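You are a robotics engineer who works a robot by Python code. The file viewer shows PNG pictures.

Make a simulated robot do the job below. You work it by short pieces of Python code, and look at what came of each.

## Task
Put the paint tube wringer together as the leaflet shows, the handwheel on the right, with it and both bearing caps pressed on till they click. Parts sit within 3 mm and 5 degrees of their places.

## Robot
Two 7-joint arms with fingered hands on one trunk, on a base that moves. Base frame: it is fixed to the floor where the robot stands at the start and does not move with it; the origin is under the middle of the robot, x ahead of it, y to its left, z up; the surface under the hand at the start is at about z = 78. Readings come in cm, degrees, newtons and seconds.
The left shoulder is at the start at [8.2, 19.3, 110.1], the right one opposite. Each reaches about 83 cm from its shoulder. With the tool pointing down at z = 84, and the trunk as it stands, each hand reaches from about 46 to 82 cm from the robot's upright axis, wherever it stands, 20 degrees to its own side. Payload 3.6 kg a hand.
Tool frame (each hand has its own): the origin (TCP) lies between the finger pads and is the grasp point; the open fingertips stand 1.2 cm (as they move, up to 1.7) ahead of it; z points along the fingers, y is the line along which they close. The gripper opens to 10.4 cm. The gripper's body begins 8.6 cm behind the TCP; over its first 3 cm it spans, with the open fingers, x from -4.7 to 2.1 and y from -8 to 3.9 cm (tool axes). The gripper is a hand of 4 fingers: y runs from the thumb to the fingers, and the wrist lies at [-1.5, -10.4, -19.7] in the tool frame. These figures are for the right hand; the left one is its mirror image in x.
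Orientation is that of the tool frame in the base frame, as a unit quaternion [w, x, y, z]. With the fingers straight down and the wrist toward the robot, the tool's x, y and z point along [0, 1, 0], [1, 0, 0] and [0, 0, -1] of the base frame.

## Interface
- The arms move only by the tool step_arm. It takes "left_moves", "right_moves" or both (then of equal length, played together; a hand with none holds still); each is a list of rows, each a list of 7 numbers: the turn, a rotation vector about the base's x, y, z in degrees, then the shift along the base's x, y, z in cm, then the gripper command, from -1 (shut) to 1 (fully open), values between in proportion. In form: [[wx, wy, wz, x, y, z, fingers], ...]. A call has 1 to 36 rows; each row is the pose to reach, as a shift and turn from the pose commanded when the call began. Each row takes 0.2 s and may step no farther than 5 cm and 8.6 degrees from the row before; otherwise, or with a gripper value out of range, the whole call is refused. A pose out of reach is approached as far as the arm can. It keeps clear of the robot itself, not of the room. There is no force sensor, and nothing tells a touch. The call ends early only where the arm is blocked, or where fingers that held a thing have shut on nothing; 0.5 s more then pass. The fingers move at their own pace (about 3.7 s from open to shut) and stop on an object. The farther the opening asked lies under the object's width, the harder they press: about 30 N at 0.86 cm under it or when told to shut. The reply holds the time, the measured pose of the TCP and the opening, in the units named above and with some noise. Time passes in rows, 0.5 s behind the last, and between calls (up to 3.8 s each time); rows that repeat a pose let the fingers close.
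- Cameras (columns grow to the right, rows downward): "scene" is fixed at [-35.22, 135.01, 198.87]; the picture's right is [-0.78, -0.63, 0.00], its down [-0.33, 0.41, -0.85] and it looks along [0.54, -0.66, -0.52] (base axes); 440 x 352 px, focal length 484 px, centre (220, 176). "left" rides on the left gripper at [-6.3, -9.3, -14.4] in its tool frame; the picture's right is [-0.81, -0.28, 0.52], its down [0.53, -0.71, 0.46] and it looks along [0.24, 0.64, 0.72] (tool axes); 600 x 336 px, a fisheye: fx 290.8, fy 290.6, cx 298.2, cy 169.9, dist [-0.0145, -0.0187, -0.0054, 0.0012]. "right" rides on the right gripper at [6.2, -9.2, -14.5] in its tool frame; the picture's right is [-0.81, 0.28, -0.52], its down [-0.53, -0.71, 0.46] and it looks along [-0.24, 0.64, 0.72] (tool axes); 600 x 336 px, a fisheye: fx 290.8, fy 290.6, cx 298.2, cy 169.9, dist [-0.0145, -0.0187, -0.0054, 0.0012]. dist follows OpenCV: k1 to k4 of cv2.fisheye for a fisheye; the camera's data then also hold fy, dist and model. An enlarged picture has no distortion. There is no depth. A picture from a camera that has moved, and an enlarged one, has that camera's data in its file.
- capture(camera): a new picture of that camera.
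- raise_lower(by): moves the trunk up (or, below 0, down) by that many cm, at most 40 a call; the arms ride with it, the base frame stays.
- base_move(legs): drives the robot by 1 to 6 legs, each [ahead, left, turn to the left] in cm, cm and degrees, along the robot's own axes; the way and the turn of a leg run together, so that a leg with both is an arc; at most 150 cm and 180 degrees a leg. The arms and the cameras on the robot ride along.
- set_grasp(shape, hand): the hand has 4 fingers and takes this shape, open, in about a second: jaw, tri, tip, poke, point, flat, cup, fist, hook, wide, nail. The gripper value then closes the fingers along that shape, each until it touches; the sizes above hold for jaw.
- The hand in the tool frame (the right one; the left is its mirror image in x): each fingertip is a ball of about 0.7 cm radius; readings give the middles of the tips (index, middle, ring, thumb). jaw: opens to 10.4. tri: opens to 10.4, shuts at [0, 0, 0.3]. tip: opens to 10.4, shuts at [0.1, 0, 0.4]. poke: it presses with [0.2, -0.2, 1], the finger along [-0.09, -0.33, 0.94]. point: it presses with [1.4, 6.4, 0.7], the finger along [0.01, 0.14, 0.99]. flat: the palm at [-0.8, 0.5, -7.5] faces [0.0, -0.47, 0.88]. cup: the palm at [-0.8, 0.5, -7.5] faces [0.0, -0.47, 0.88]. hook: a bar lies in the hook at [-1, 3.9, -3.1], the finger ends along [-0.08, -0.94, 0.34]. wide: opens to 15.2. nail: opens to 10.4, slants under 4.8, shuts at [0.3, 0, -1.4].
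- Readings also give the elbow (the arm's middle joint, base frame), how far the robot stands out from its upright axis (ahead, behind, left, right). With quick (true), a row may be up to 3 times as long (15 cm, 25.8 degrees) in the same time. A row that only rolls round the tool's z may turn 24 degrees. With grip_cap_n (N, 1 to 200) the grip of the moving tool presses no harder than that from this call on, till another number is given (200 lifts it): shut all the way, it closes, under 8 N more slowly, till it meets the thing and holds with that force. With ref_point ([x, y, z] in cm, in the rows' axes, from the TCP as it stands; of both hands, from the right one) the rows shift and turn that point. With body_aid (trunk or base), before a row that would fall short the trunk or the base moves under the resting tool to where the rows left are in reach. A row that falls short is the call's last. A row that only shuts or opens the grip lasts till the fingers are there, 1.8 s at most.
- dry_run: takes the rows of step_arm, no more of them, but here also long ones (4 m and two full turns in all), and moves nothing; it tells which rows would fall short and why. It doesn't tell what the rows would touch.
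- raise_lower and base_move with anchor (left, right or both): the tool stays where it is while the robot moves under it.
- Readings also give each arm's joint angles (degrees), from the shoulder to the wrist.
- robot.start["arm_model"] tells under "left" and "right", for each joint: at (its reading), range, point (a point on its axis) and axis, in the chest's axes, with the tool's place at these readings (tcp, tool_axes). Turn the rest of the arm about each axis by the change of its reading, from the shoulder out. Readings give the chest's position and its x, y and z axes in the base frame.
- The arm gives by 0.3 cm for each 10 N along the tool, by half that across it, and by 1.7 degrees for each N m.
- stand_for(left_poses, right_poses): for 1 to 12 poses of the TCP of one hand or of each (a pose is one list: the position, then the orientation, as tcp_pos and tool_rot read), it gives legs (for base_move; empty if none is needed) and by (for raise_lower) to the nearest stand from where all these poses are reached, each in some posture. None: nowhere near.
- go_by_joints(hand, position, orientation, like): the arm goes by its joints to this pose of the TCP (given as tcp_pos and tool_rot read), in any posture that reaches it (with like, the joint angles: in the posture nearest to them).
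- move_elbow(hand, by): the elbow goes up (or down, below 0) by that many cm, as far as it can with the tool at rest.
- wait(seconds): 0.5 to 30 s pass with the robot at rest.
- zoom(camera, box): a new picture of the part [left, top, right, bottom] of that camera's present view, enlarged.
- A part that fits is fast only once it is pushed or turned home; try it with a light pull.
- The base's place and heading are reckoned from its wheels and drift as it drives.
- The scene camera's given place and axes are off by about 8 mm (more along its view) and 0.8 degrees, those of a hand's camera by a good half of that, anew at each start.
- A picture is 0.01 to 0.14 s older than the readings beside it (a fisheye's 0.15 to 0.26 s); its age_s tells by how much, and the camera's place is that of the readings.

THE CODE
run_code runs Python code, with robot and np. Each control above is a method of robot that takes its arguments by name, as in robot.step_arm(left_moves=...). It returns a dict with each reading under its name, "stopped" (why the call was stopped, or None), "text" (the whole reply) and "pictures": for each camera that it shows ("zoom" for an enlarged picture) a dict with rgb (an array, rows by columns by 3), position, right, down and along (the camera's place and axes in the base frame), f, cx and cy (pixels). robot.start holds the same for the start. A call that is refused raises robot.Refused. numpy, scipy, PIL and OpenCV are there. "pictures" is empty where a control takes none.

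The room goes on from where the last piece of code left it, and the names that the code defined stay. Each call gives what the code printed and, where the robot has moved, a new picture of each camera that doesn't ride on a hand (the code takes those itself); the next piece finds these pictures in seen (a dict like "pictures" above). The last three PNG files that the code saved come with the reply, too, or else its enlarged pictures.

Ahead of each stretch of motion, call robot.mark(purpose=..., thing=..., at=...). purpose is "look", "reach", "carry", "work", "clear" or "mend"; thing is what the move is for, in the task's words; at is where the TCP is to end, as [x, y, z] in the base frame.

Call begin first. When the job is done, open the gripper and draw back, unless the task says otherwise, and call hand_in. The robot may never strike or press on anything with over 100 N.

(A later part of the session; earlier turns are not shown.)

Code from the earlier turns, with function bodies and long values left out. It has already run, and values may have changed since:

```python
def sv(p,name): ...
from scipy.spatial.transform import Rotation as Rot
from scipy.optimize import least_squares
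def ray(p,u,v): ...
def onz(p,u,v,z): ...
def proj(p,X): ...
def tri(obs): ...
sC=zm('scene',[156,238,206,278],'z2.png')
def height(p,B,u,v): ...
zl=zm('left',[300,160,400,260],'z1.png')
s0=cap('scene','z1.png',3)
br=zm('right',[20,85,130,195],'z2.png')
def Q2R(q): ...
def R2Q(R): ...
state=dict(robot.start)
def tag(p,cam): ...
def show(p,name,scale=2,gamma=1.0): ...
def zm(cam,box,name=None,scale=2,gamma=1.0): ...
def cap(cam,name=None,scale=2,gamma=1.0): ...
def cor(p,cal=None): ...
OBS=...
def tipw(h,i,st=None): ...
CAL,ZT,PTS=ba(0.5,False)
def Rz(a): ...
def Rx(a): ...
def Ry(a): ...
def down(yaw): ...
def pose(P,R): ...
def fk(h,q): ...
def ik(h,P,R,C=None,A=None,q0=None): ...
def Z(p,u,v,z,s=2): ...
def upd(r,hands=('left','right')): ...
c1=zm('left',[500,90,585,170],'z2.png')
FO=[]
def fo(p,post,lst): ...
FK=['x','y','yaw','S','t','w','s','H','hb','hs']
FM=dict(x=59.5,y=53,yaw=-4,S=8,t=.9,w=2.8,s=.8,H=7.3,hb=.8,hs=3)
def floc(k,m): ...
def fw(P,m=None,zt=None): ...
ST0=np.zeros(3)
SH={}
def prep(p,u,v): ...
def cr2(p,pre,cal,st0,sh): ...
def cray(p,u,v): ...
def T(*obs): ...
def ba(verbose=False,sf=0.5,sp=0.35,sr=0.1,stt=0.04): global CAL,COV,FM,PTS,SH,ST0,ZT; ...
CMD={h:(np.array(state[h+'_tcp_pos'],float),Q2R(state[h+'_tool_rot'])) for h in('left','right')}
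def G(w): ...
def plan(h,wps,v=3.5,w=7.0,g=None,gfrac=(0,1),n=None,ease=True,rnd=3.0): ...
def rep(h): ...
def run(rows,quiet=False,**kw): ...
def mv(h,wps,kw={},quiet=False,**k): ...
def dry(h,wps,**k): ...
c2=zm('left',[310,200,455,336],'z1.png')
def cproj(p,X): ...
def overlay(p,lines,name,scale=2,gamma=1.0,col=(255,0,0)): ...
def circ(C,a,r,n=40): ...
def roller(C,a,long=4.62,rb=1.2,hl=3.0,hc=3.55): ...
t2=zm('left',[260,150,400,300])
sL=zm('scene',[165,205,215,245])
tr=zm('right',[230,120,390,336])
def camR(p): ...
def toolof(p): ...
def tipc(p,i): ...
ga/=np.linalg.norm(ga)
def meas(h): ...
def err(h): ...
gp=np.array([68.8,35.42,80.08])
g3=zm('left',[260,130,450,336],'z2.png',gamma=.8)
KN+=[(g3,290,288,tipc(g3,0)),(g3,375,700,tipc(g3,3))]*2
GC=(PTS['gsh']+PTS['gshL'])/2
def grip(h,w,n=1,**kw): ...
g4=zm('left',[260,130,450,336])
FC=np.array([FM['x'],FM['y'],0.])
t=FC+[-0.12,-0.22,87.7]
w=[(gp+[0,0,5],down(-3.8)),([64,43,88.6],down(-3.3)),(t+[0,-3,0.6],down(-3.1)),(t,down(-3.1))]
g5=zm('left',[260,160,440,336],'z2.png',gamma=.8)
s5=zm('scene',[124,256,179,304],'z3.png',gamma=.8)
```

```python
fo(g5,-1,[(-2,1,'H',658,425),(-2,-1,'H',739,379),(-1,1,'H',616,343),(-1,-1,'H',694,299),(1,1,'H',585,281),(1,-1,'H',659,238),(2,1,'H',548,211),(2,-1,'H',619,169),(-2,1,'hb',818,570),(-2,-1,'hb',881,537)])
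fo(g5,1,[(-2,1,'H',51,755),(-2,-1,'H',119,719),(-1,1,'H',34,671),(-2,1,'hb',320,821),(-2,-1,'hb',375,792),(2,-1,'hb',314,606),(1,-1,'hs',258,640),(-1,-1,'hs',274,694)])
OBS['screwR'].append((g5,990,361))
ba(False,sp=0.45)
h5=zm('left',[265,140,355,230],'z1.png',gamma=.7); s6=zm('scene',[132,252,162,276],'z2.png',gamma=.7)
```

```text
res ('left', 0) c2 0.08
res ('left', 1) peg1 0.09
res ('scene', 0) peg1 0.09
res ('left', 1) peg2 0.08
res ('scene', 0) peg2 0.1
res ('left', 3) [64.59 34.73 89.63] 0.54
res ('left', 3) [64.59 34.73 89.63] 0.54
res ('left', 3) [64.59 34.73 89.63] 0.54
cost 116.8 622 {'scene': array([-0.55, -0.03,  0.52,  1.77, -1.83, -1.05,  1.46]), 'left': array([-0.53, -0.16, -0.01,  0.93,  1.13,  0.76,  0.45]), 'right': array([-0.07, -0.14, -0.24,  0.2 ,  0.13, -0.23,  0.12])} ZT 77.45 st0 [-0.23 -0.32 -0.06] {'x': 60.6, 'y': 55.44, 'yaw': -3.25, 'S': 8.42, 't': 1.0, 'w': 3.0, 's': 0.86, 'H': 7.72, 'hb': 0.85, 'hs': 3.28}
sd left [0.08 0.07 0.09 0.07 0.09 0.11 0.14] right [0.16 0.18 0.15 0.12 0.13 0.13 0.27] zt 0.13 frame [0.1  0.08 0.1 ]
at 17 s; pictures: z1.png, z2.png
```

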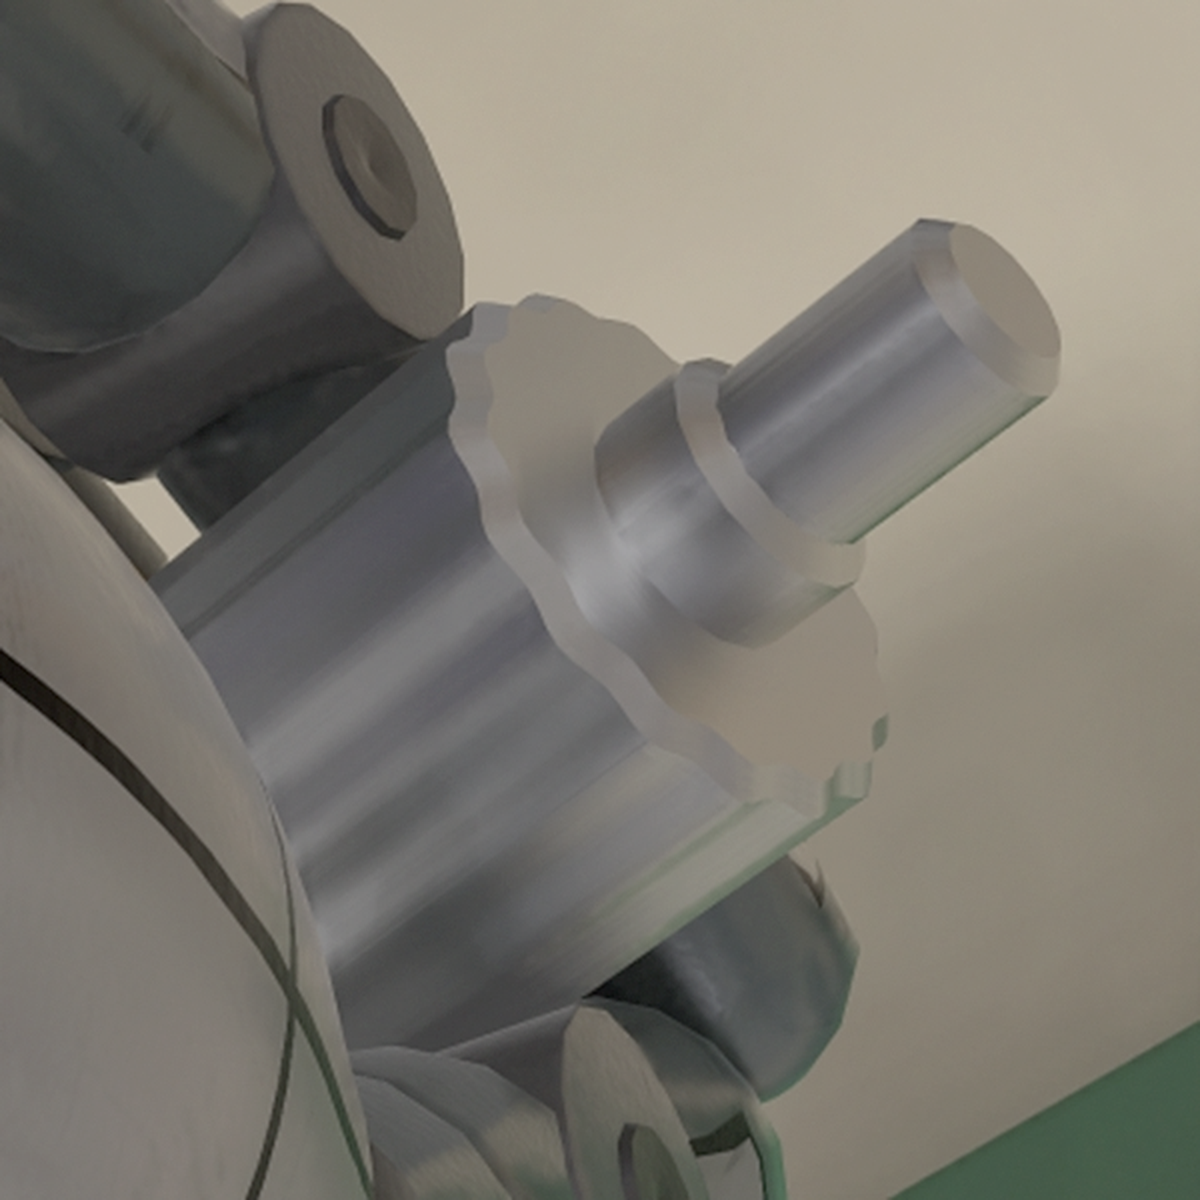

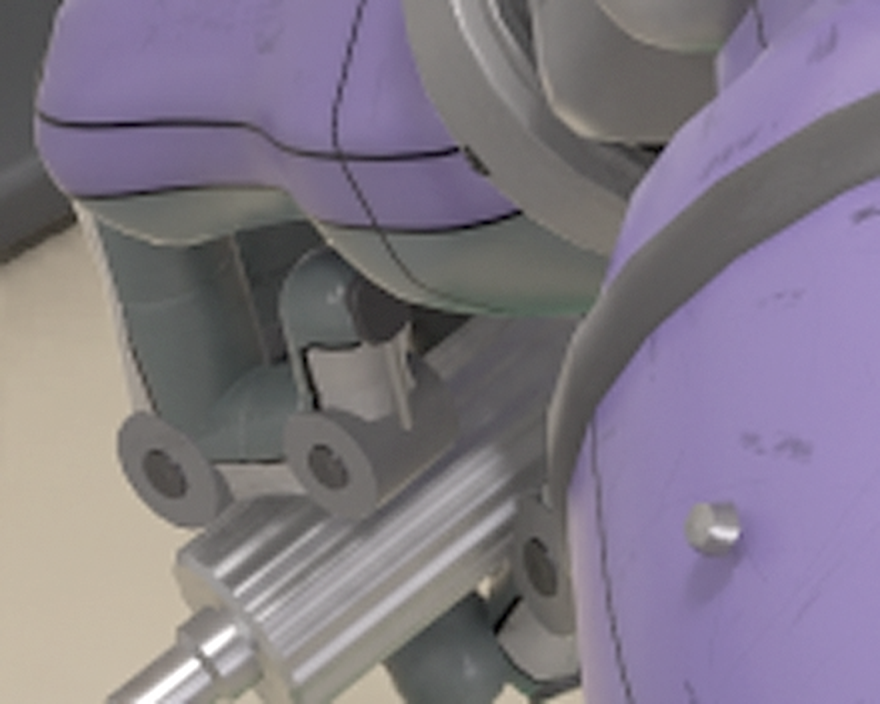

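```python
s6=zm('scene',[132,268,157,288],'z1.png',gamma=.7)
def axfit(obs,C0,a0,r0,hl=4.62,hr=4.62):
    keys=list(r0); rays=[(k,cray(p,u/2,v/2),0.03 if p['cam']=='scene' else 0.008) for p,k,u,v in obs]
    def un(x): a=np.array([x[3],1,x[4]]); return x[:3],a/np.linalg.norm(a),dict(zip(keys,x[5:]))
    def f(x):
        C,a,r=un(x); e=[]
        for k,(o,d),sg in rays:
            if k=='L': e+=list(np.cross(d,C+hl*a-o)/sg)
            elif k=='R': e+=list(np.cross(d,C-hr*a-o)/sg)
            else:
                n=np.cross(d,a); n/=np.linalg.norm(n); e.append((abs(n@(C-o))-r[k])/(max(sg,0.025) if k=='b' else sg))
        return np.r_[e,[(r[k]-r0[k])/0.02 for k in keys]]
    s=least_squares(f,np.r_[C0,a0[0],a0[2],[r0[k] for k in keys]]); C,a,r=un(s.x); print('cost',round(s.cost,1),C,a.round(3).tolist(),{k:round(float(v),3) for k,v in r.items()},'sd',np.sqrt(np.diag(np.linalg.inv(s.jac.T@s.jac))).round(3).tolist()); return C,a,r
ob0=[(g3,'s',520,321),(g3,'s',588,282),(g3,'s',553,372),(g3,'s',620,333),(g3,'b',440,296),(g3,'b',215,437),(g3,'b',545,465),(g3,'b',290,612),(g3,'c',487,333),(g3,'c',527,405),(g3,'R',612,305),
 (zl,'R',675,236),(br,'R',209,59),(c1,'L',137,626),(sC,'L',150,338),(zl,'b',218,403),(zl,'b',287,529),(zl,'b',543,224),(zl,'b',617,353),(c2,'b',383,187),(c2,'b',475,346),(c2,'s',457,213),(c2,'s',487,267),(c2,'c',425,220),(c2,'c',467,291)]
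Cg,ag,rr=axfit(ob0,GC,ga,dict(s=.38,c=.52,b=1.18))
print(np.linalg.norm(PTS['gsh']-PTS['gshL']))
ob1=[(h5,'R',1004,291),(h5,'s',917,220),(h5,'s',735,368),(h5,'s',1046,397),(h5,'s',858,541),(h5,'c',680,368),(h5,'c',612,420),(h5,'c',853,584),(h5,'c',765,643),(h5,'b',470,308),(h5,'b',155,578),(h5,'b',868,797),(h5,'b',585,993),
 (s5,'L',217,303),(s5,'s',209,291),(s5,'s',243,263),(s5,'s',229,316),(s5,'s',263,290),(s5,'b',246,216),(s5,'b',305,300),(s5,'b',348,268)]
C1,a1,_=axfit(ob1,[60.5,55.5,90],[0,1,-.3],rr)
overlay(h5,roller(C1,a1,hc=3.45),'z2.png',gamma=.7); overlay(s6,roller(C1,a1,hc=3.45),'z3.png',gamma=.7)
```

```text
cost 79.9 [69.2  35.65 79.38] [0.075, 0.997, -0.022] {'s': 0.372, 'c': 0.515, 'b': 1.186} sd [0.008, 0.007, 0.012, 0.002, 0.004, 0.003, 0.004, 0.007]
9.35709047126594
cost 29.6 [61.8  55.13 88.88] [0.186, 0.936, -0.298] {'s': 0.414, 'c': 0.546, 'b': 1.229} sd [0.152, 0.168, 0.171, 0.07, 0.085, 0.005, 0.005, 0.011]
at 17 s; pictures: z1.png, z2.png, z3.png
```

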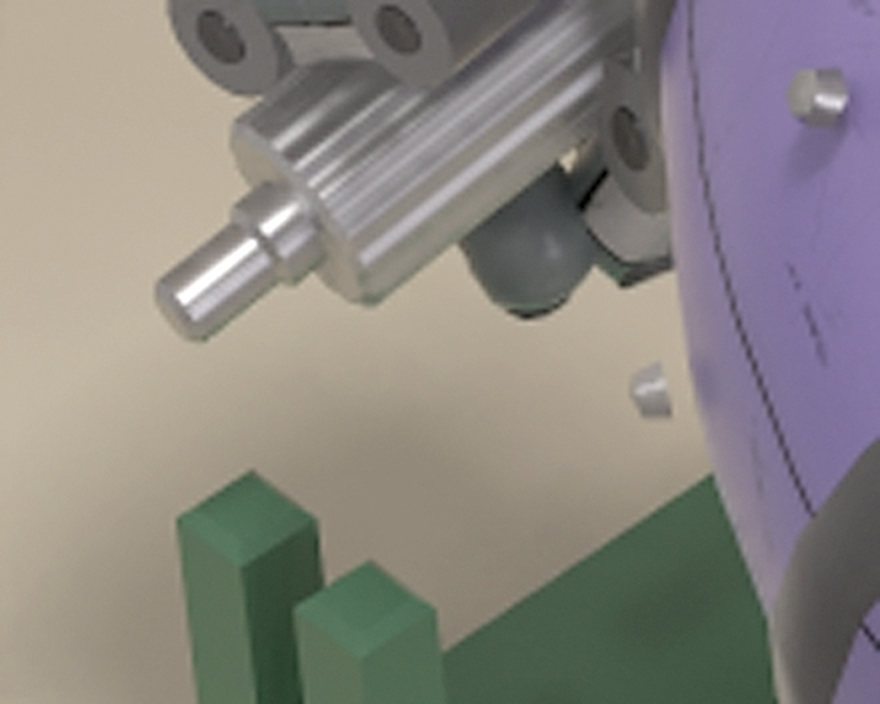

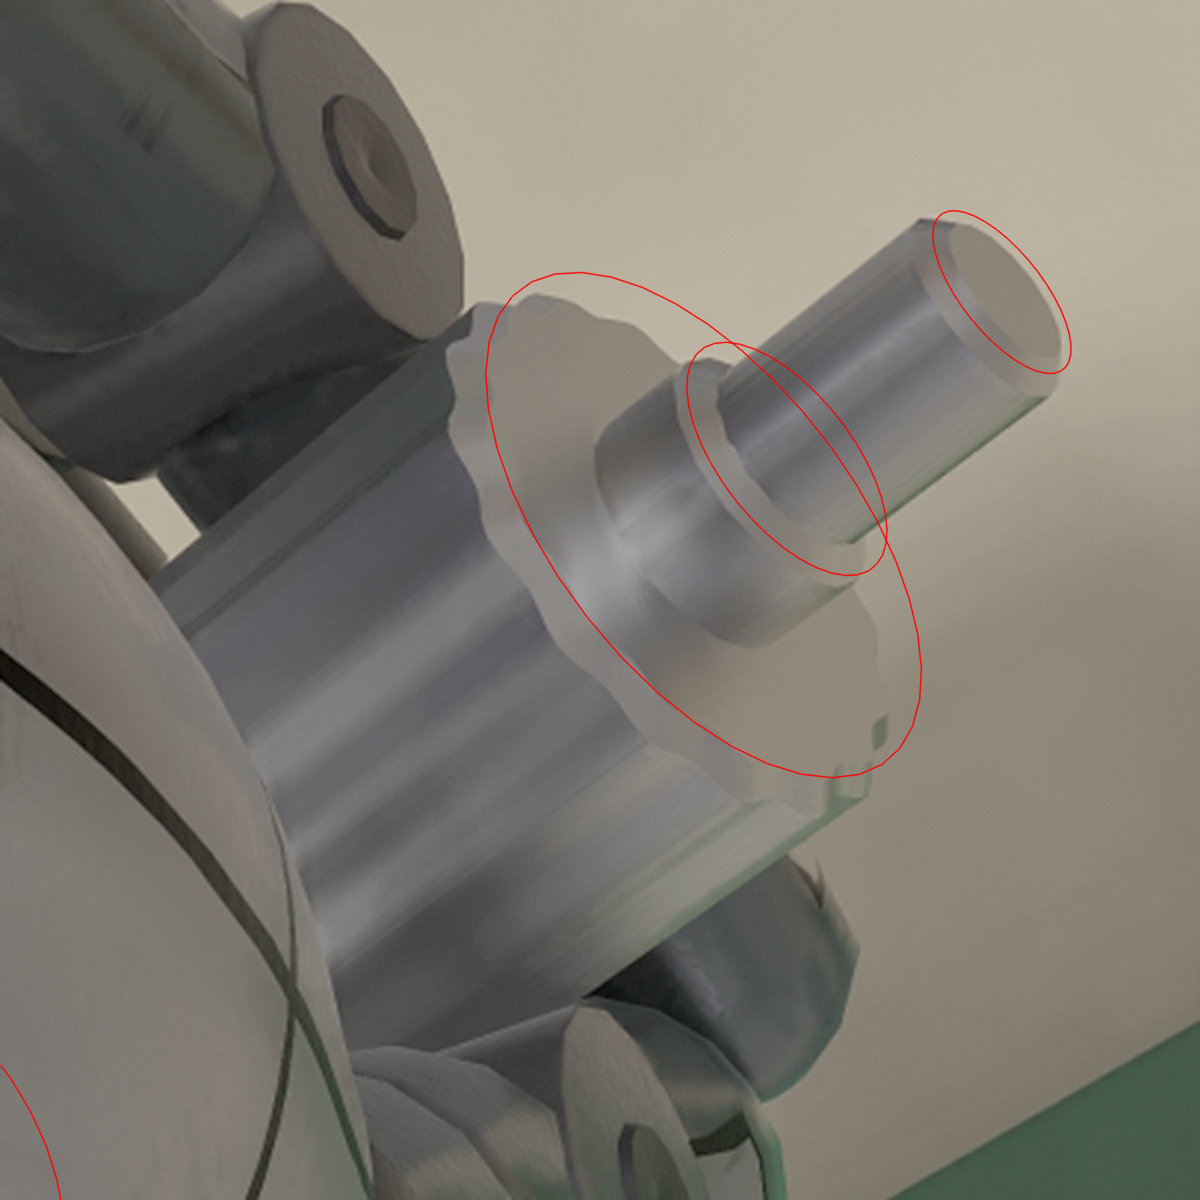

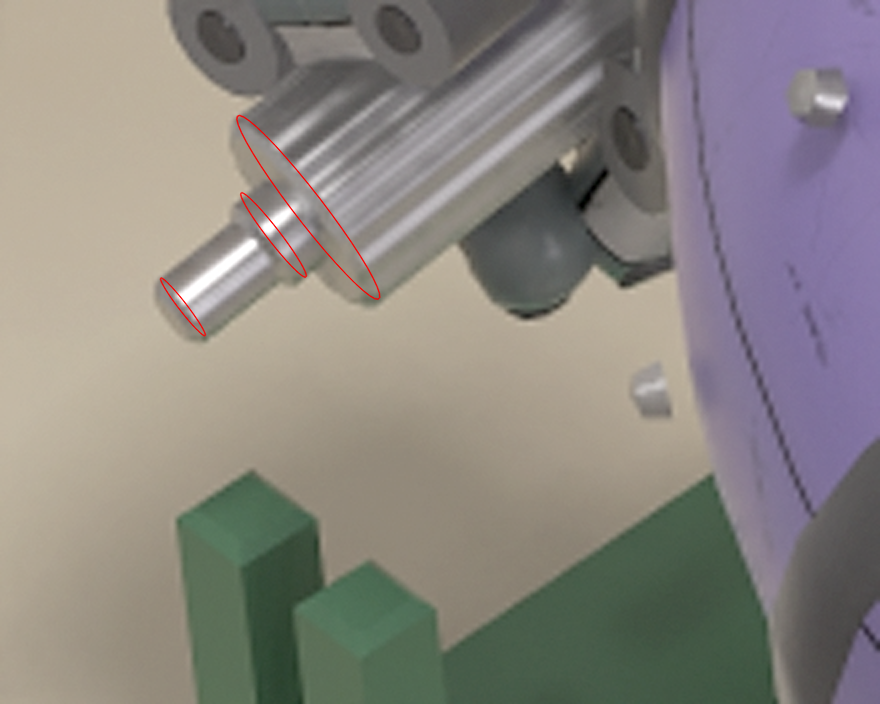

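```python
def axfit(obs,C0,a0,r0,sr=0.01,hl=4.67,hr=4.67,circles={}):
    keys=list(r0); rays=[(k,p if isinstance(p,tuple) else cray(p,u/2,v/2),u if isinstance(p,tuple) else (0.03 if p['cam']=='scene' else 0.008)) for p,k,u,v in obs]
    def un(x): a=np.array([x[3],1,x[4]]); return x[:3],a/np.linalg.norm(a),dict(zip(keys,x[5:]))
    def f(x):
        C,a,r=un(x); e=[]
        for k,(o,d),sg in rays:
            if k=='L': e+=list(np.cross(d,C+hl*a-o)/sg)
            elif k=='R': e+=list(np.cross(d,C-hr*a-o)/sg)
            elif k in circles:
                sn,sk,rk=circles[k]; Cc=C+sn*r[sk]*a; X=o+d*((Cc-o)@a)/(d@a); rad=X-Cc; n=np.linalg.norm(rad); tng=np.cross(a,rad/n); m=np.cross(tng,d); m/=np.linalg.norm(m)
                e.append((n-r[rk])*abs(m@rad/n)/sg)
            else:
                n=np.cross(d,a); n/=np.linalg.norm(n); e.append((abs(n@(C-o))-r[k])/(max(sg,0.02) if k=='b' else sg))
        return np.r_[e,[(r[k]-r0[k])/(sr if k in 'scb' else 0.04) for k in keys]]
    s=least_squares(f,np.r_[C0,a0[0],a0[2],[r0[k] for k in keys]]); C,a,r=un(s.x); print('cost',round(s.cost,1),C,a.round(3).tolist(),{k:round(float(v),3) for k,v in r.items()},'sd',np.sqrt(np.diag(np.linalg.inv(s.jac.T@s.jac))).round(3).tolist()[:5]); return C,a,r
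CIR=dict(A=(-1,'L0','re'),B=(-1,'L1','s'),Cc=(-1,'L2','c'),D=(-1,'L3','c'))
R0=dict(s=.38,c=.52,b=1.19,re=.31,L0=4.67,L1=4.59,L2=3.44,L3=3.0)
obc=[(h5,'A',*q) for q in[(950,228),(949,250),(962,288),(993,327),(1030,353),(1052,357),(1060,340),(1051,303),(1020,260),(985,234)]]+[(h5,'B',*q) for q in[(910,250),(925,298),(965,352),(1005,383)]]+[(h5,'Cc',*q) for q in[(674,400),(693,459),(750,531),(800,571),(838,586)]]+[(h5,'D',*q) for q in[(594,460),(612,520),(668,595),(720,636),(755,647)]]
C1,a1,r1=axfit(ob1+obc,C1,a1,R0,circles=CIR)
P,R=meas('left'); print('in tool',R.T@(C1-P),R.T@a1)
for i in range(4):
    d=tipw('left',i)-C1; print(i,'axial',round(d@a1,2),'radial',round(np.linalg.norm(np.cross(d,a1)),2))
def roller2(C,a,r,hr=None): 
    ex=0 if hr is None else hr-r['L0']
    return [circ(C+sn*a*(r[s]+(ex if sn<0 and s in('L0','L1') else 0)),a,r[k]) for sn in(1,-1) for s,k in[('L0','re'),('L1','s'),('L2','c'),('L3','c'),('L3','b')]]
overlay(h5,roller2(C1,a1,r1),'z2.png',gamma=.7); overlay(s6,roller2(C1,a1,r1)+[circ(tipw('left',i),tipw('left',i)-s6['position'],.7) for i in(1,3)],'z3.png',gamma=.7)
```

```text
cost 38.7 [61.6  55.22 89.1 ] [0.166, 0.947, -0.276] {'s': 0.406, 'c': 0.539, 'b': 1.214, 're': 0.308, 'L0': 4.678, 'L1': 4.573, 'L2': 3.462, 'L3': 3.01} sd [0.038, 0.025, 0.045, 0.01, 0.012]
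in tool [ 0.24  1.25 -1.27] [0.95 0.11 0.28]
0 axial -0.61 radial 2.0
1 axial 0.98 radial 1.65
2 axial 0.52 radial 5.93
3 axial -0.04 radial 1.99
at 17 s; pictures: z2.png, z3.png
```

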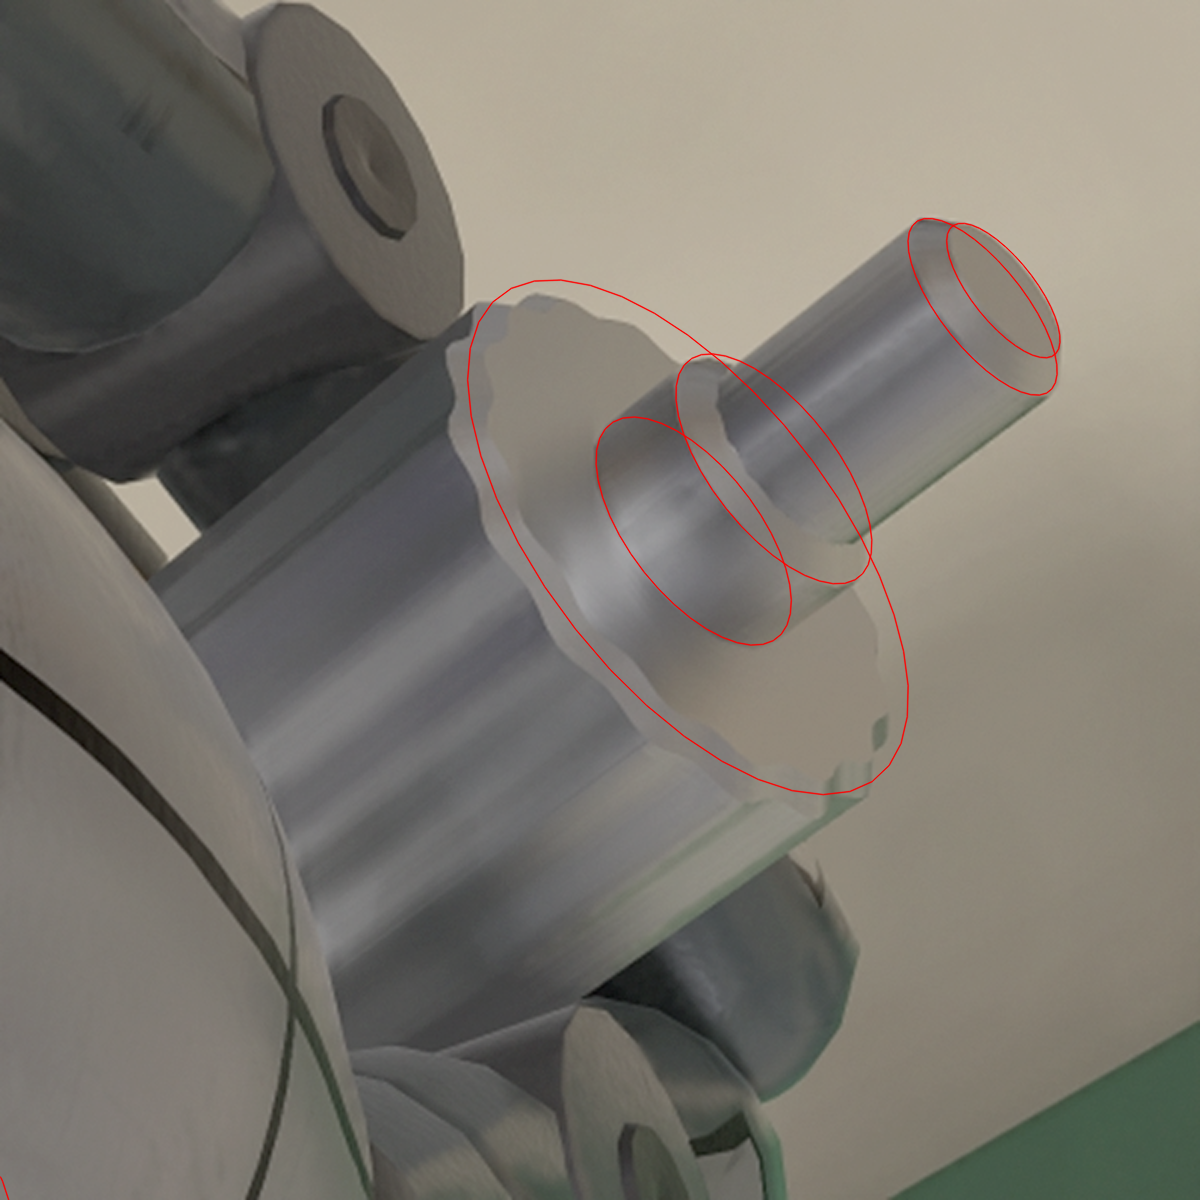

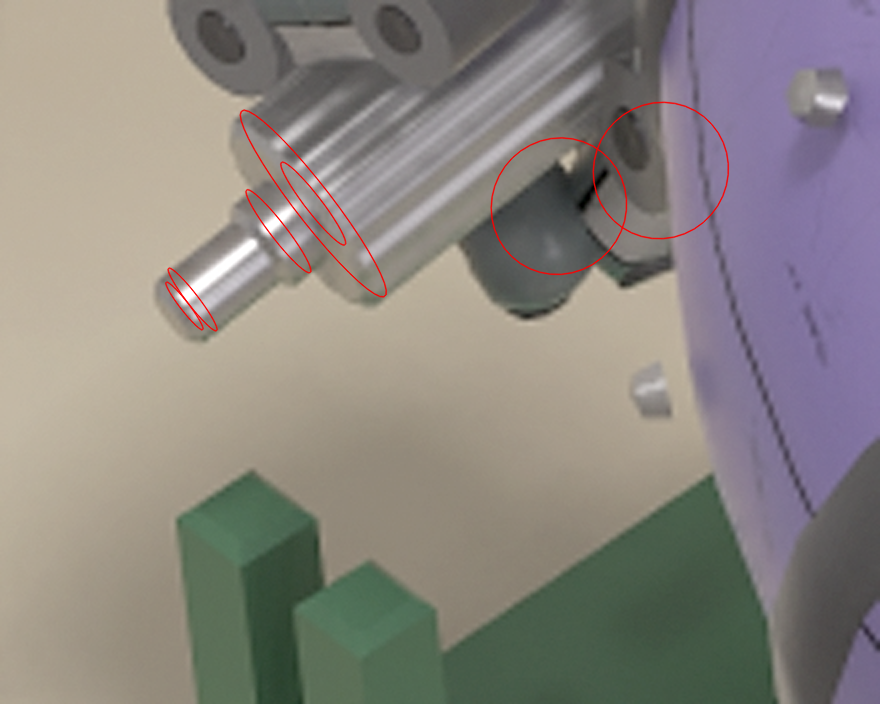

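```python
import inspect
KN=[KN[0],KN[1],KN[2],(t2,410,297,tipc(t2,0)),(t2,258,380,tipc(t2,1))]+[(tr,593,217,tipc(tr,0)),(tr,675,275,tipc(tr,1)),(tr,366,1030,tipc(tr,3)),(g3,290,288,tipc(g3,0)),(g3,375,700,tipc(g3,3)),(sL,100,442,tipc(t2,1))]*3
KN+=[(s6,529,250,(tipc(h5,1)+tipw('left',1))/2)]*10
fo(s6,1,[(2,1,'H',178,521),(1,1,'H',243,567),(1,-1,'H',319,518),(-1,1,'H',295,609),(-2,1,'H',362,659),(-2,-1,'H',437,609)])
for k in('peg1','peg2'): OBS.pop(k,None)
ba(False,sp=0.5,sr=0.15,stt=0.12,sf=0.3); print(SH)
C1,a1,r1=axfit(ob1+obc,C1,a1,R0,circles=CIR,sr=0.02)
P,R=meas('left'); print('in tool',R.T@(C1-P),R.T@a1)
for i in range(4):
    d=tipw('left',i)-C1; print(i,'axial',round(d@a1,2),'radial',round(np.linalg.norm(np.cross(d,a1)),2))
print(axfit(ob0,GC,ga,dict(s=.38,c=.52,b=1.18),sr=.03), np.linalg.norm(PTS['gsh']-PTS['gshL']))
overlay(s6,roller2(C1,a1,r1)+[circ(tipw('left',i),tipw('left',i)-s6['position'],.7) for i in(1,3)],'z3.png',gamma=.7)
```

```text
res ('left', 0) c2 0.07
cost 60.6 634 {'scene': array([-0.52, -0.02,  0.51,  0.95, -1.16, -0.06,  0.07]), 'left': array([-0.46, -0.3 ,  0.11,  0.72,  0.94,  0.39,  0.01]), 'right': array([-0.06, -0.03, -0.3 ,  0.19,  0.03, -0.41,  0.  ])} ZT 77.97 st0 [-0.18 -0.17 -0.06] {'x': 60.48, 'y': 55.06, 'yaw': -3.35, 'S': 8.38, 't': 0.99, 'w': 2.99, 's': 0.85, 'H': 7.56, 'hb': 0.74, 'hs': 3.14}
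sd left [0.11 0.1  0.12 0.09 0.11 0.12 0.17] right [0.17 0.19 0.17 0.15 0.16 0.15 0.22] zt 0.11 frame [0.09 0.07 0.12]
{('left', 0): array([-0.04, -0.02, -0.01,  0.02,  0.01, -0.07]), ('left', 1): array([-0.03, -0.  , -0.01,  0.03,  0.1 , -0.07]), ('left', 3): array([-0.02, -0.01, -0.01, -0.07,  0.18,  0.03]), ('left', 4): array([-0.03,  0.  ,  0.08, -0.02,  0.13,  0.14]), ('left', 6): array([ 0.03, -0.07, -0.08,  0.07, -0.36, -0.06]), ('right', 0): array([-0.05,  0.03,  0.05, -0.04, -0.03,  0.08]), ('right', 3): array([ 0.04, -0.03,  0.02,  0.04,  0.04, -0.06])}
cost 806.7 [61.14 55.14 89.82] [0.03, 0.993, -0.116] {'s': 0.416, 'c': 0.552, 'b': 1.212, 're': 0.441, 'L0': 4.726, 'L1': 4.404, 'L2': 3.244, 'L3': 2.809} sd [0.036, 0.014, 0.045, 0.009, 0.011]
in tool [ 0.13  0.79 -1.98] [ 0.99 -0.03  0.12]
0 axial -0.67 radial 2.53
1 axial 1.06 radial 2.2
2 axial 1.84 radial 4.92
3 axial 0.12 radial 2.27
cost 73.7 [68.8  35.53 80.1 ] [0.049, 0.999, 0.018] {'s': 0.369, 'c': 0.509, 'b': 1.169} sd [0.007, 0.006, 0.011, 0.002, 0.003]
(array([68.8 , 35.53, 80.1 ]), array([0.05, 1.  , 0.02]), {'s': np.float64(0.36851174447710916), 'c': np.float64(0.5086826168153374), 'b': np.float64(1.1688960615440045)}) 9.296341121595665
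at 17 s; pictures: z3.png
```

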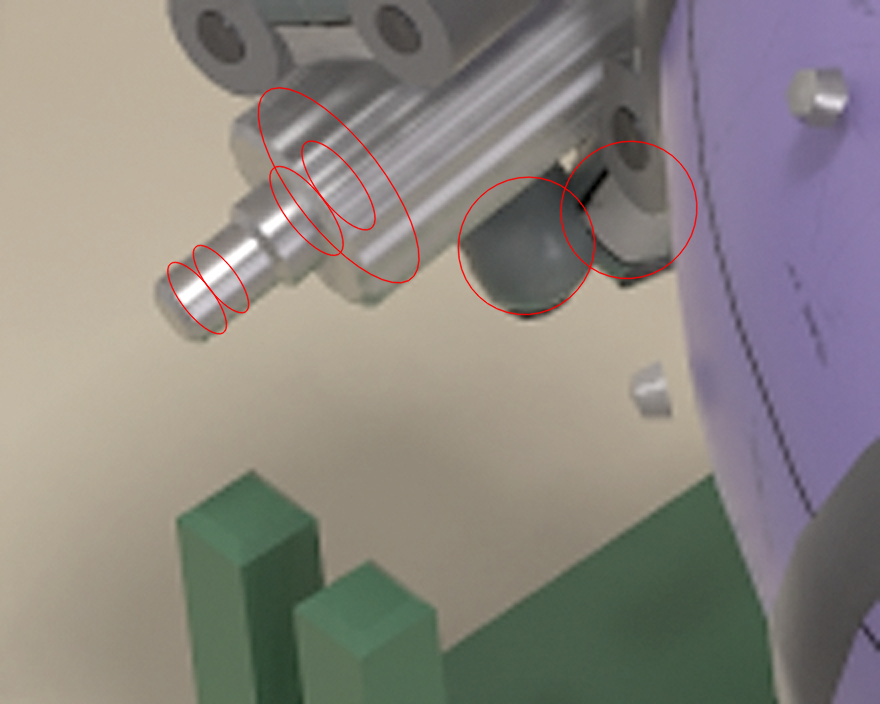

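```python
def unit(a): a=np.array(a,float); return a/np.linalg.norm(a)
def minrot(a,b):
    a,b=unit(a),unit(b); v=np.cross(a,b); return Rot.from_rotvec(unit(v)*np.arctan2(np.linalg.norm(v),a@b)).as_matrix()
def Rax(a,deg): return Rot.from_rotvec(unit(a)*np.radians(deg)).as_matrix()
AW=Rz(FM['yaw'])@[0,1,0]; UW=Rz(FM['yaw'])@[1,0,0]
ct=np.array([0.24,1.15,-1.42]); at=unit([0.95,0.11,0.28])
R=CMD['left'][1]; Rn=Rax(AW,18)@minrot(R@at,AW)@R
tgt=np.array([FM['x'],FM['y']+0.1,87.2]); Pn=tgt-Rn@ct; print(Pn,ik('left',Pn,Rn)[0])
mv('left',[(Pn,Rn)],v=1.5,w=5)
print(err('left'))
```

```text
[58.95 55.29 86.17] [ 98.11  38.63 -61.55 101.22  47.67 -99.25  29.8 ]
left tcp [58.95 55.37 86.23] dP [-0.    0.08  0.06] dR [ 0.06 -0.16 -0.56] w 0.48 q [97.8, 38.7, -60.9, 101.4, 47.4, -99.3, 29.0] elbow [32.02, 66.13, 100.63] t 18.7 chest [16.25, 24.16, 111.29]
  tips [[-0.88, 0.67, 0.37], [0.87, 0.31, 0.21], [2.46, -0.42, -6.6], [-0.21, -0.13, 0.07]]
(array([0.  , 0.04, 0.15]), array([ 0.02, -0.18, -0.48]))
at 19 s; pictures: scene
```

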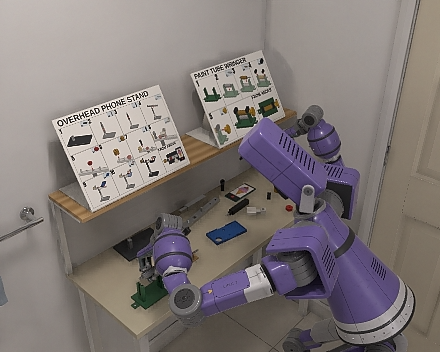

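```python
g7=zm('left',[255,140,395,280],'z1.png',gamma=.7); s7=zm('scene',[124,260,179,304],'z2.png',gamma=.7,scale=3); pl7=cap('left','z3.png')
```

```text
at 19 s; pictures: z1.png, z2.png, z3.png
```

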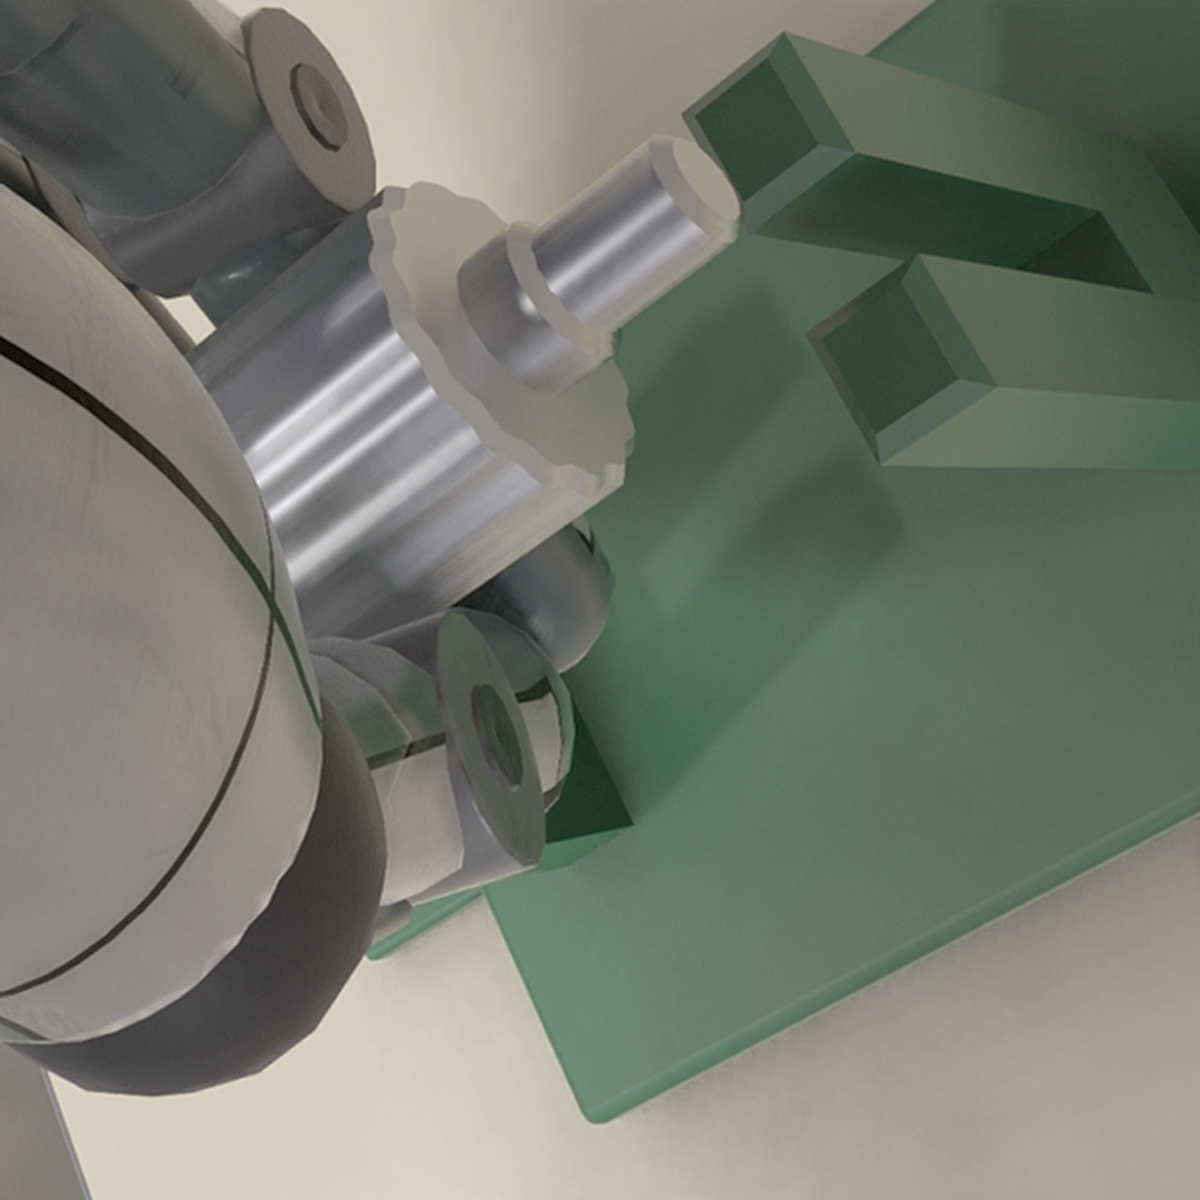

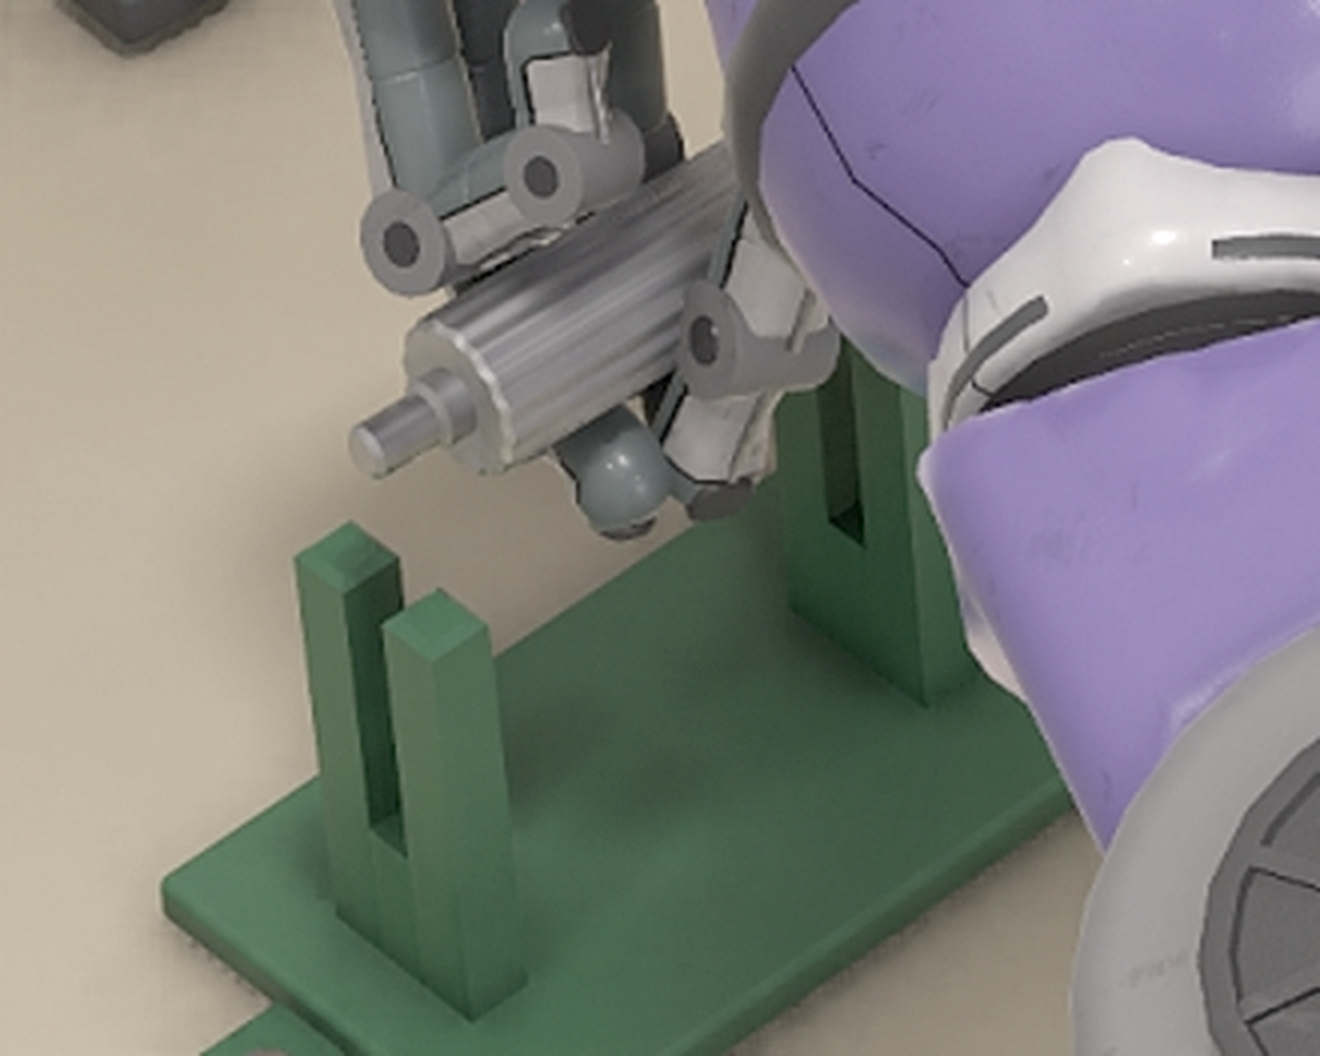

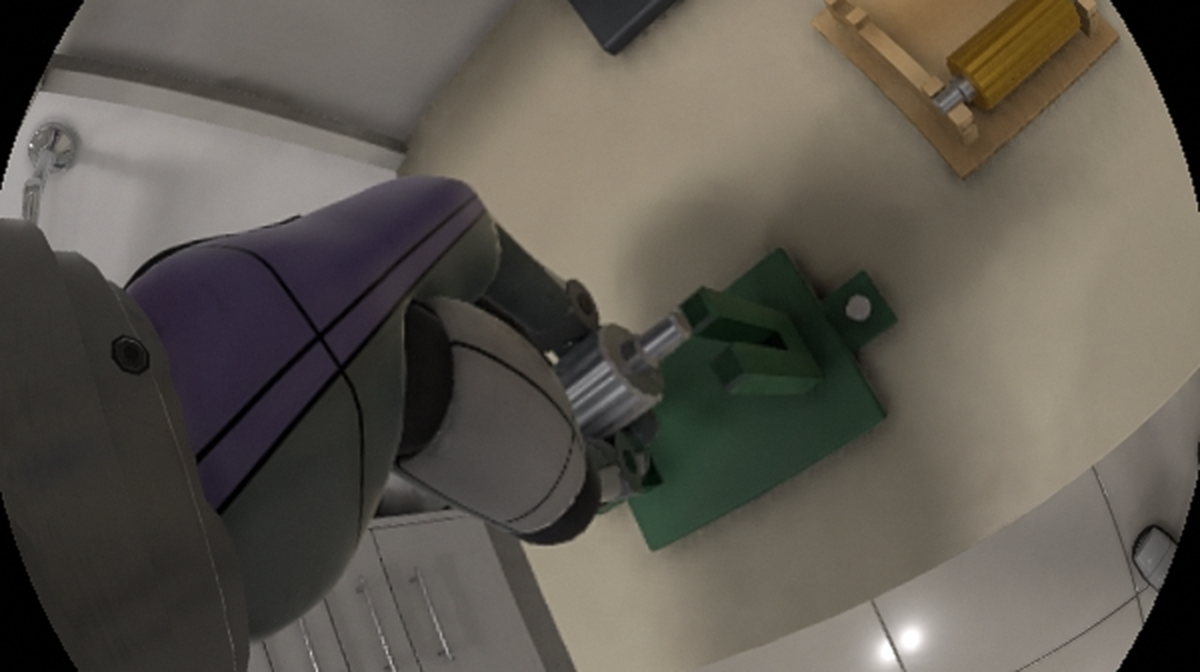

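```python
def ba(verbose=False,sf=0.3,sp=0.5,sr=0.15,stt=0.12):
    global CAL,ZT,PTS,FM,ST0,SH,AW,UW
    names=list(OBS); X0=np.array([T(*OBS[n])[0] for n in names])
    L=[(p,prep(p,u/2,v/2),('p',i)) for i,n in enumerate(names) for p,u,v in OBS[n]]+[(p,prep(p,u/2,v/2),('f',k)) for p,k,u,v in FO]+[(p,prep(p,u/2,v/2),('k',P)) for p,u,v,P in KN]
    shots=sorted({p['shot'] for p,_,_ in L if p['cam']!='scene'}); ns=len(shots); A=np.array([s0['right'],s0['down'],s0['along']])
    def un(x): return {'scene':x[:7],'left':x[7:14],'right':x[14:21]},x[21],x[22:25],dict(zip(FK,x[25:35])),dict(zip(shots,x[35:35+6*ns].reshape(-1,6))),x[35+6*ns:].reshape(-1,3)
    O=np.array([l[1][0] for l in L]);D=np.array([l[1][1] for l in L]);DD=np.array([l[1][2] for l in L]);RT=np.array([l[0]['Rt'] for l in L])
    ci=np.array([['scene','left','right'].index(l[0]['cam']) for l in L]); si=np.array([shots.index(l[0]['shot']) if l[0]['cam']!='scene' and l[2][0]!='k' else ns for l in L])
    TP=np.array([l[0]['st'][l[0]['cam']+'_tcp_pos'] if l[0]['cam']!='scene' else [0,0,0] for l in L]); z0=np.array([l[0]['cam']!='scene' and l[0]['stand']==0 and l[2][0]!='k' for l in L])[:,None]
    isT=np.array([n.startswith('T_') for n in names]); kind=np.array([l[2][0] for l in L]); pi=np.array([l[2][1] for l in L if l[2][0]=='p']); fks=[l[2][1] for l in L if l[2][0]=='f']; KP=np.array([l[2][1] for l in L if l[2][0]=='k'])
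    def f(x,pr=False):
        cal,zt,st0,m,sh,X=un(x); c=x[:21].reshape(3,7)[ci]; e=np.vstack([x[35:35+6*ns].reshape(-1,6),np.zeros(6)])[si]
        d=D+DD*c[:,6:7]; d=np.einsum('nij,nj->ni',RT,d+np.cross(np.radians(c[:,:3]),d)); o=O+np.einsum('nij,nj->ni',RT,c[:,3:6])
        w=np.radians(e[:,:3]); d=d+np.cross(w,d); o=o+e[:,3:]+np.cross(w,o-TP)
        w=np.array([0,0,np.radians(st0[2])]); o=o+z0*(np.cross(w,o)+[st0[0],st0[1],0]); d=d+z0*np.cross(w,d)
        P=np.vstack([X[pi],fw([floc(k,m) for k in fks],m,zt),KP]); E=np.cross(d,P-o)
        sg=np.where(kind=='k',np.where(ci==0,0.25,0.12),np.where(ci==0,0.04,0.01+0.0004*np.linalg.norm(P-O,axis=1)))
        if pr:
            for l,ee,s_ in zip(L,np.linalg.norm(E,axis=1),sg):
                if ee>2.2*s_: print('res',l[0]['shot'],names[l[2][1]] if l[2][0]=='p' else l[2][1],round(ee,2))
        cs=cal['scene']; pri=np.array([.3]*3+[sp]*3+[sf])
        return np.r_[(E/sg[:,None]).ravel(),(X[isT,2]-zt)/0.05,cs[:3]/.5,A@cs[3:6]/np.array([.6,.6,3]),cs[6]/1.5,cal['left']/pri,cal['right']/pri,(zt-78)/.4,st0/np.array([.4,.4,.3]),(x[35:35+6*ns].reshape(-1,6)/np.array([sr]*3+[stt]*3)).ravel()]
    s=least_squares(f,np.r_[CAL['scene'],CAL['left'],CAL['right'],ZT,ST0,[FM[k] for k in FK],np.zeros(6*ns),X0.ravel()]); f(s.x,True)
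    CAL,ZT,ST0,FM,SH,X=un(s.x); PTS=dict(zip(names,X)); AW=Rz(FM['yaw'])@[0,1,0]; UW=Rz(FM['yaw'])@[1,0,0]
    print('cost',round(s.cost,1),len(s.fun),CAL,'ZT',round(ZT,2),'st0',ST0,{k:round(float(v),2) for k,v in FM.items()})
    if verbose: print(SH)
KN=[KN[0],KN[1],KN[2],(t2,410,297,tipc(t2,0)),(t2,258,380,tipc(t2,1)),(tr,593,217,tipc(tr,0)),(tr,675,275,tipc(tr,1)),(tr,366,1030,tipc(tr,3)),(g3,290,288,tipc(g3,0)),(g3,375,700,tipc(g3,3)),(sL,100,442,tipc(t2,1)),KN[-1],(s7,622/1.5,482/1.5,tipc(g7,1))]
fo(g7,-1,[(-2,1,'H',881,466),(-2,-1,'H',997,386),(-1,1,'H',807,334),(-1,-1,'H',919,253),(1,1,'H',746,233),(1,-1,'H',856,152),(2,1,'H',681,116),(2,-1,'H',785,32),(1,-1,'hs',1101,211)])
fo(g7,1,[(-2,-1,'hb',633,824)])
ba(True)
def toF(P): return Rz(FM['yaw']).T@(np.array(P)-[FM['x'],FM['y'],ZT])
def remap(p_old,p_new,u,v):
    o,d=ray(p_old,u/2,v/2); d=camR(p_new)@camR(p_old).T@d; return tuple(proj(p_new,p_new['position']+d*10)[0]*2)
print('end face moved',remap(h5,g7,1004,291))
ob2=[(g7,k,*remap(h5,g7,u,v)) for p,k,u,v in ob1+obc if p is h5]
ob2+=[(s7,k,u/1.5,v/1.5) for k,u,v in[('L',366,450),('s',360,424),('s',410,392),('s',383,476),('s',437,443),('b',432,316),('b',720,146),('b',580,227),('b',497,473),('b',620,404)]]
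C2,a2,r2=axfit(ob2,tgt,AW,dict(R0,s=.39,c=.53),circles=CIR,sr=0.02)
print('frame coords',toF(C2),'left',toF(C2+a2*4.2),'right',toF(C2-a2*4.2))
overlay(g7,roller2(C2,a2,r2),'z1.png',gamma=.7); overlay(s7,roller2(C2,a2,r2),'z2.png',gamma=.7,scale=3)
```

```text
res ('left', 0) c2 0.08
res ('left', 7) (-1, 1, -1, 'hs') 0.05
cost 79.2 610 {'scene': array([-0.55, -0.12,  0.54,  0.4 , -0.67,  0.  , -0.09]), 'left': array([-0.63, -0.46,  0.1 ,  0.95,  0.86,  0.43, -0.02]), 'right': array([-0.1 , -0.04, -0.32,  0.25,  0.01, -0.4 ,  0.03])} ZT 77.94 st0 [-0.21 -0.22 -0.03] {'x': 60.46, 'y': 55.23, 'yaw': -3.31, 'S': 8.4, 't': 0.99, 'w': 2.99, 's': 0.85, 'H': 7.54, 'hb': 0.73, 'hs': 3.11}
{('left', 0): array([ 0.07,  0.03, -0.02,  0.01, -0.01, -0.03]), ('left', 1): array([ 0.03,  0.08, -0.  ,  0.01,  0.11, -0.04]), ('left', 3): array([ 0.04,  0.02, -0.01, -0.08,  0.15,  0.07]), ('left', 4): array([-0.03,  0.  ,  0.07, -0.  ,  0.08,  0.18]), ('left', 6): array([ 0.2 , -0.  , -0.06,  0.05, -0.4 , -0.03]), ('left', 7): array([-0.46, -0.29,  0.05,  0.15,  0.04, -0.13]), ('right', 0): array([-0.04, -0.  ,  0.06, -0.02, -0.01,  0.11]), ('right', 3): array([ 0.03, -0.03,  0.02,  0.05,  0.04, -0.03])}
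end face moved (np.float64(702.5410184463198), np.float64(182.30488403869285))
cost 48.0 [60.3  55.2  88.18] [0.045, 0.998, 0.039] {'s': 0.395, 'c': 0.516, 'b': 1.175, 're': 0.307, 'L0': 4.661, 'L1': 4.549, 'L2': 3.497, 'L3': 3.076} sd [0.017, 0.024, 0.027, 0.005, 0.009]
frame coords [-0.16 -0.04 10.24] left [-0.21  4.16 10.4 ] right [-0.1  -4.24 10.08]
at 19 s; pictures: z1.png, z2.png
```

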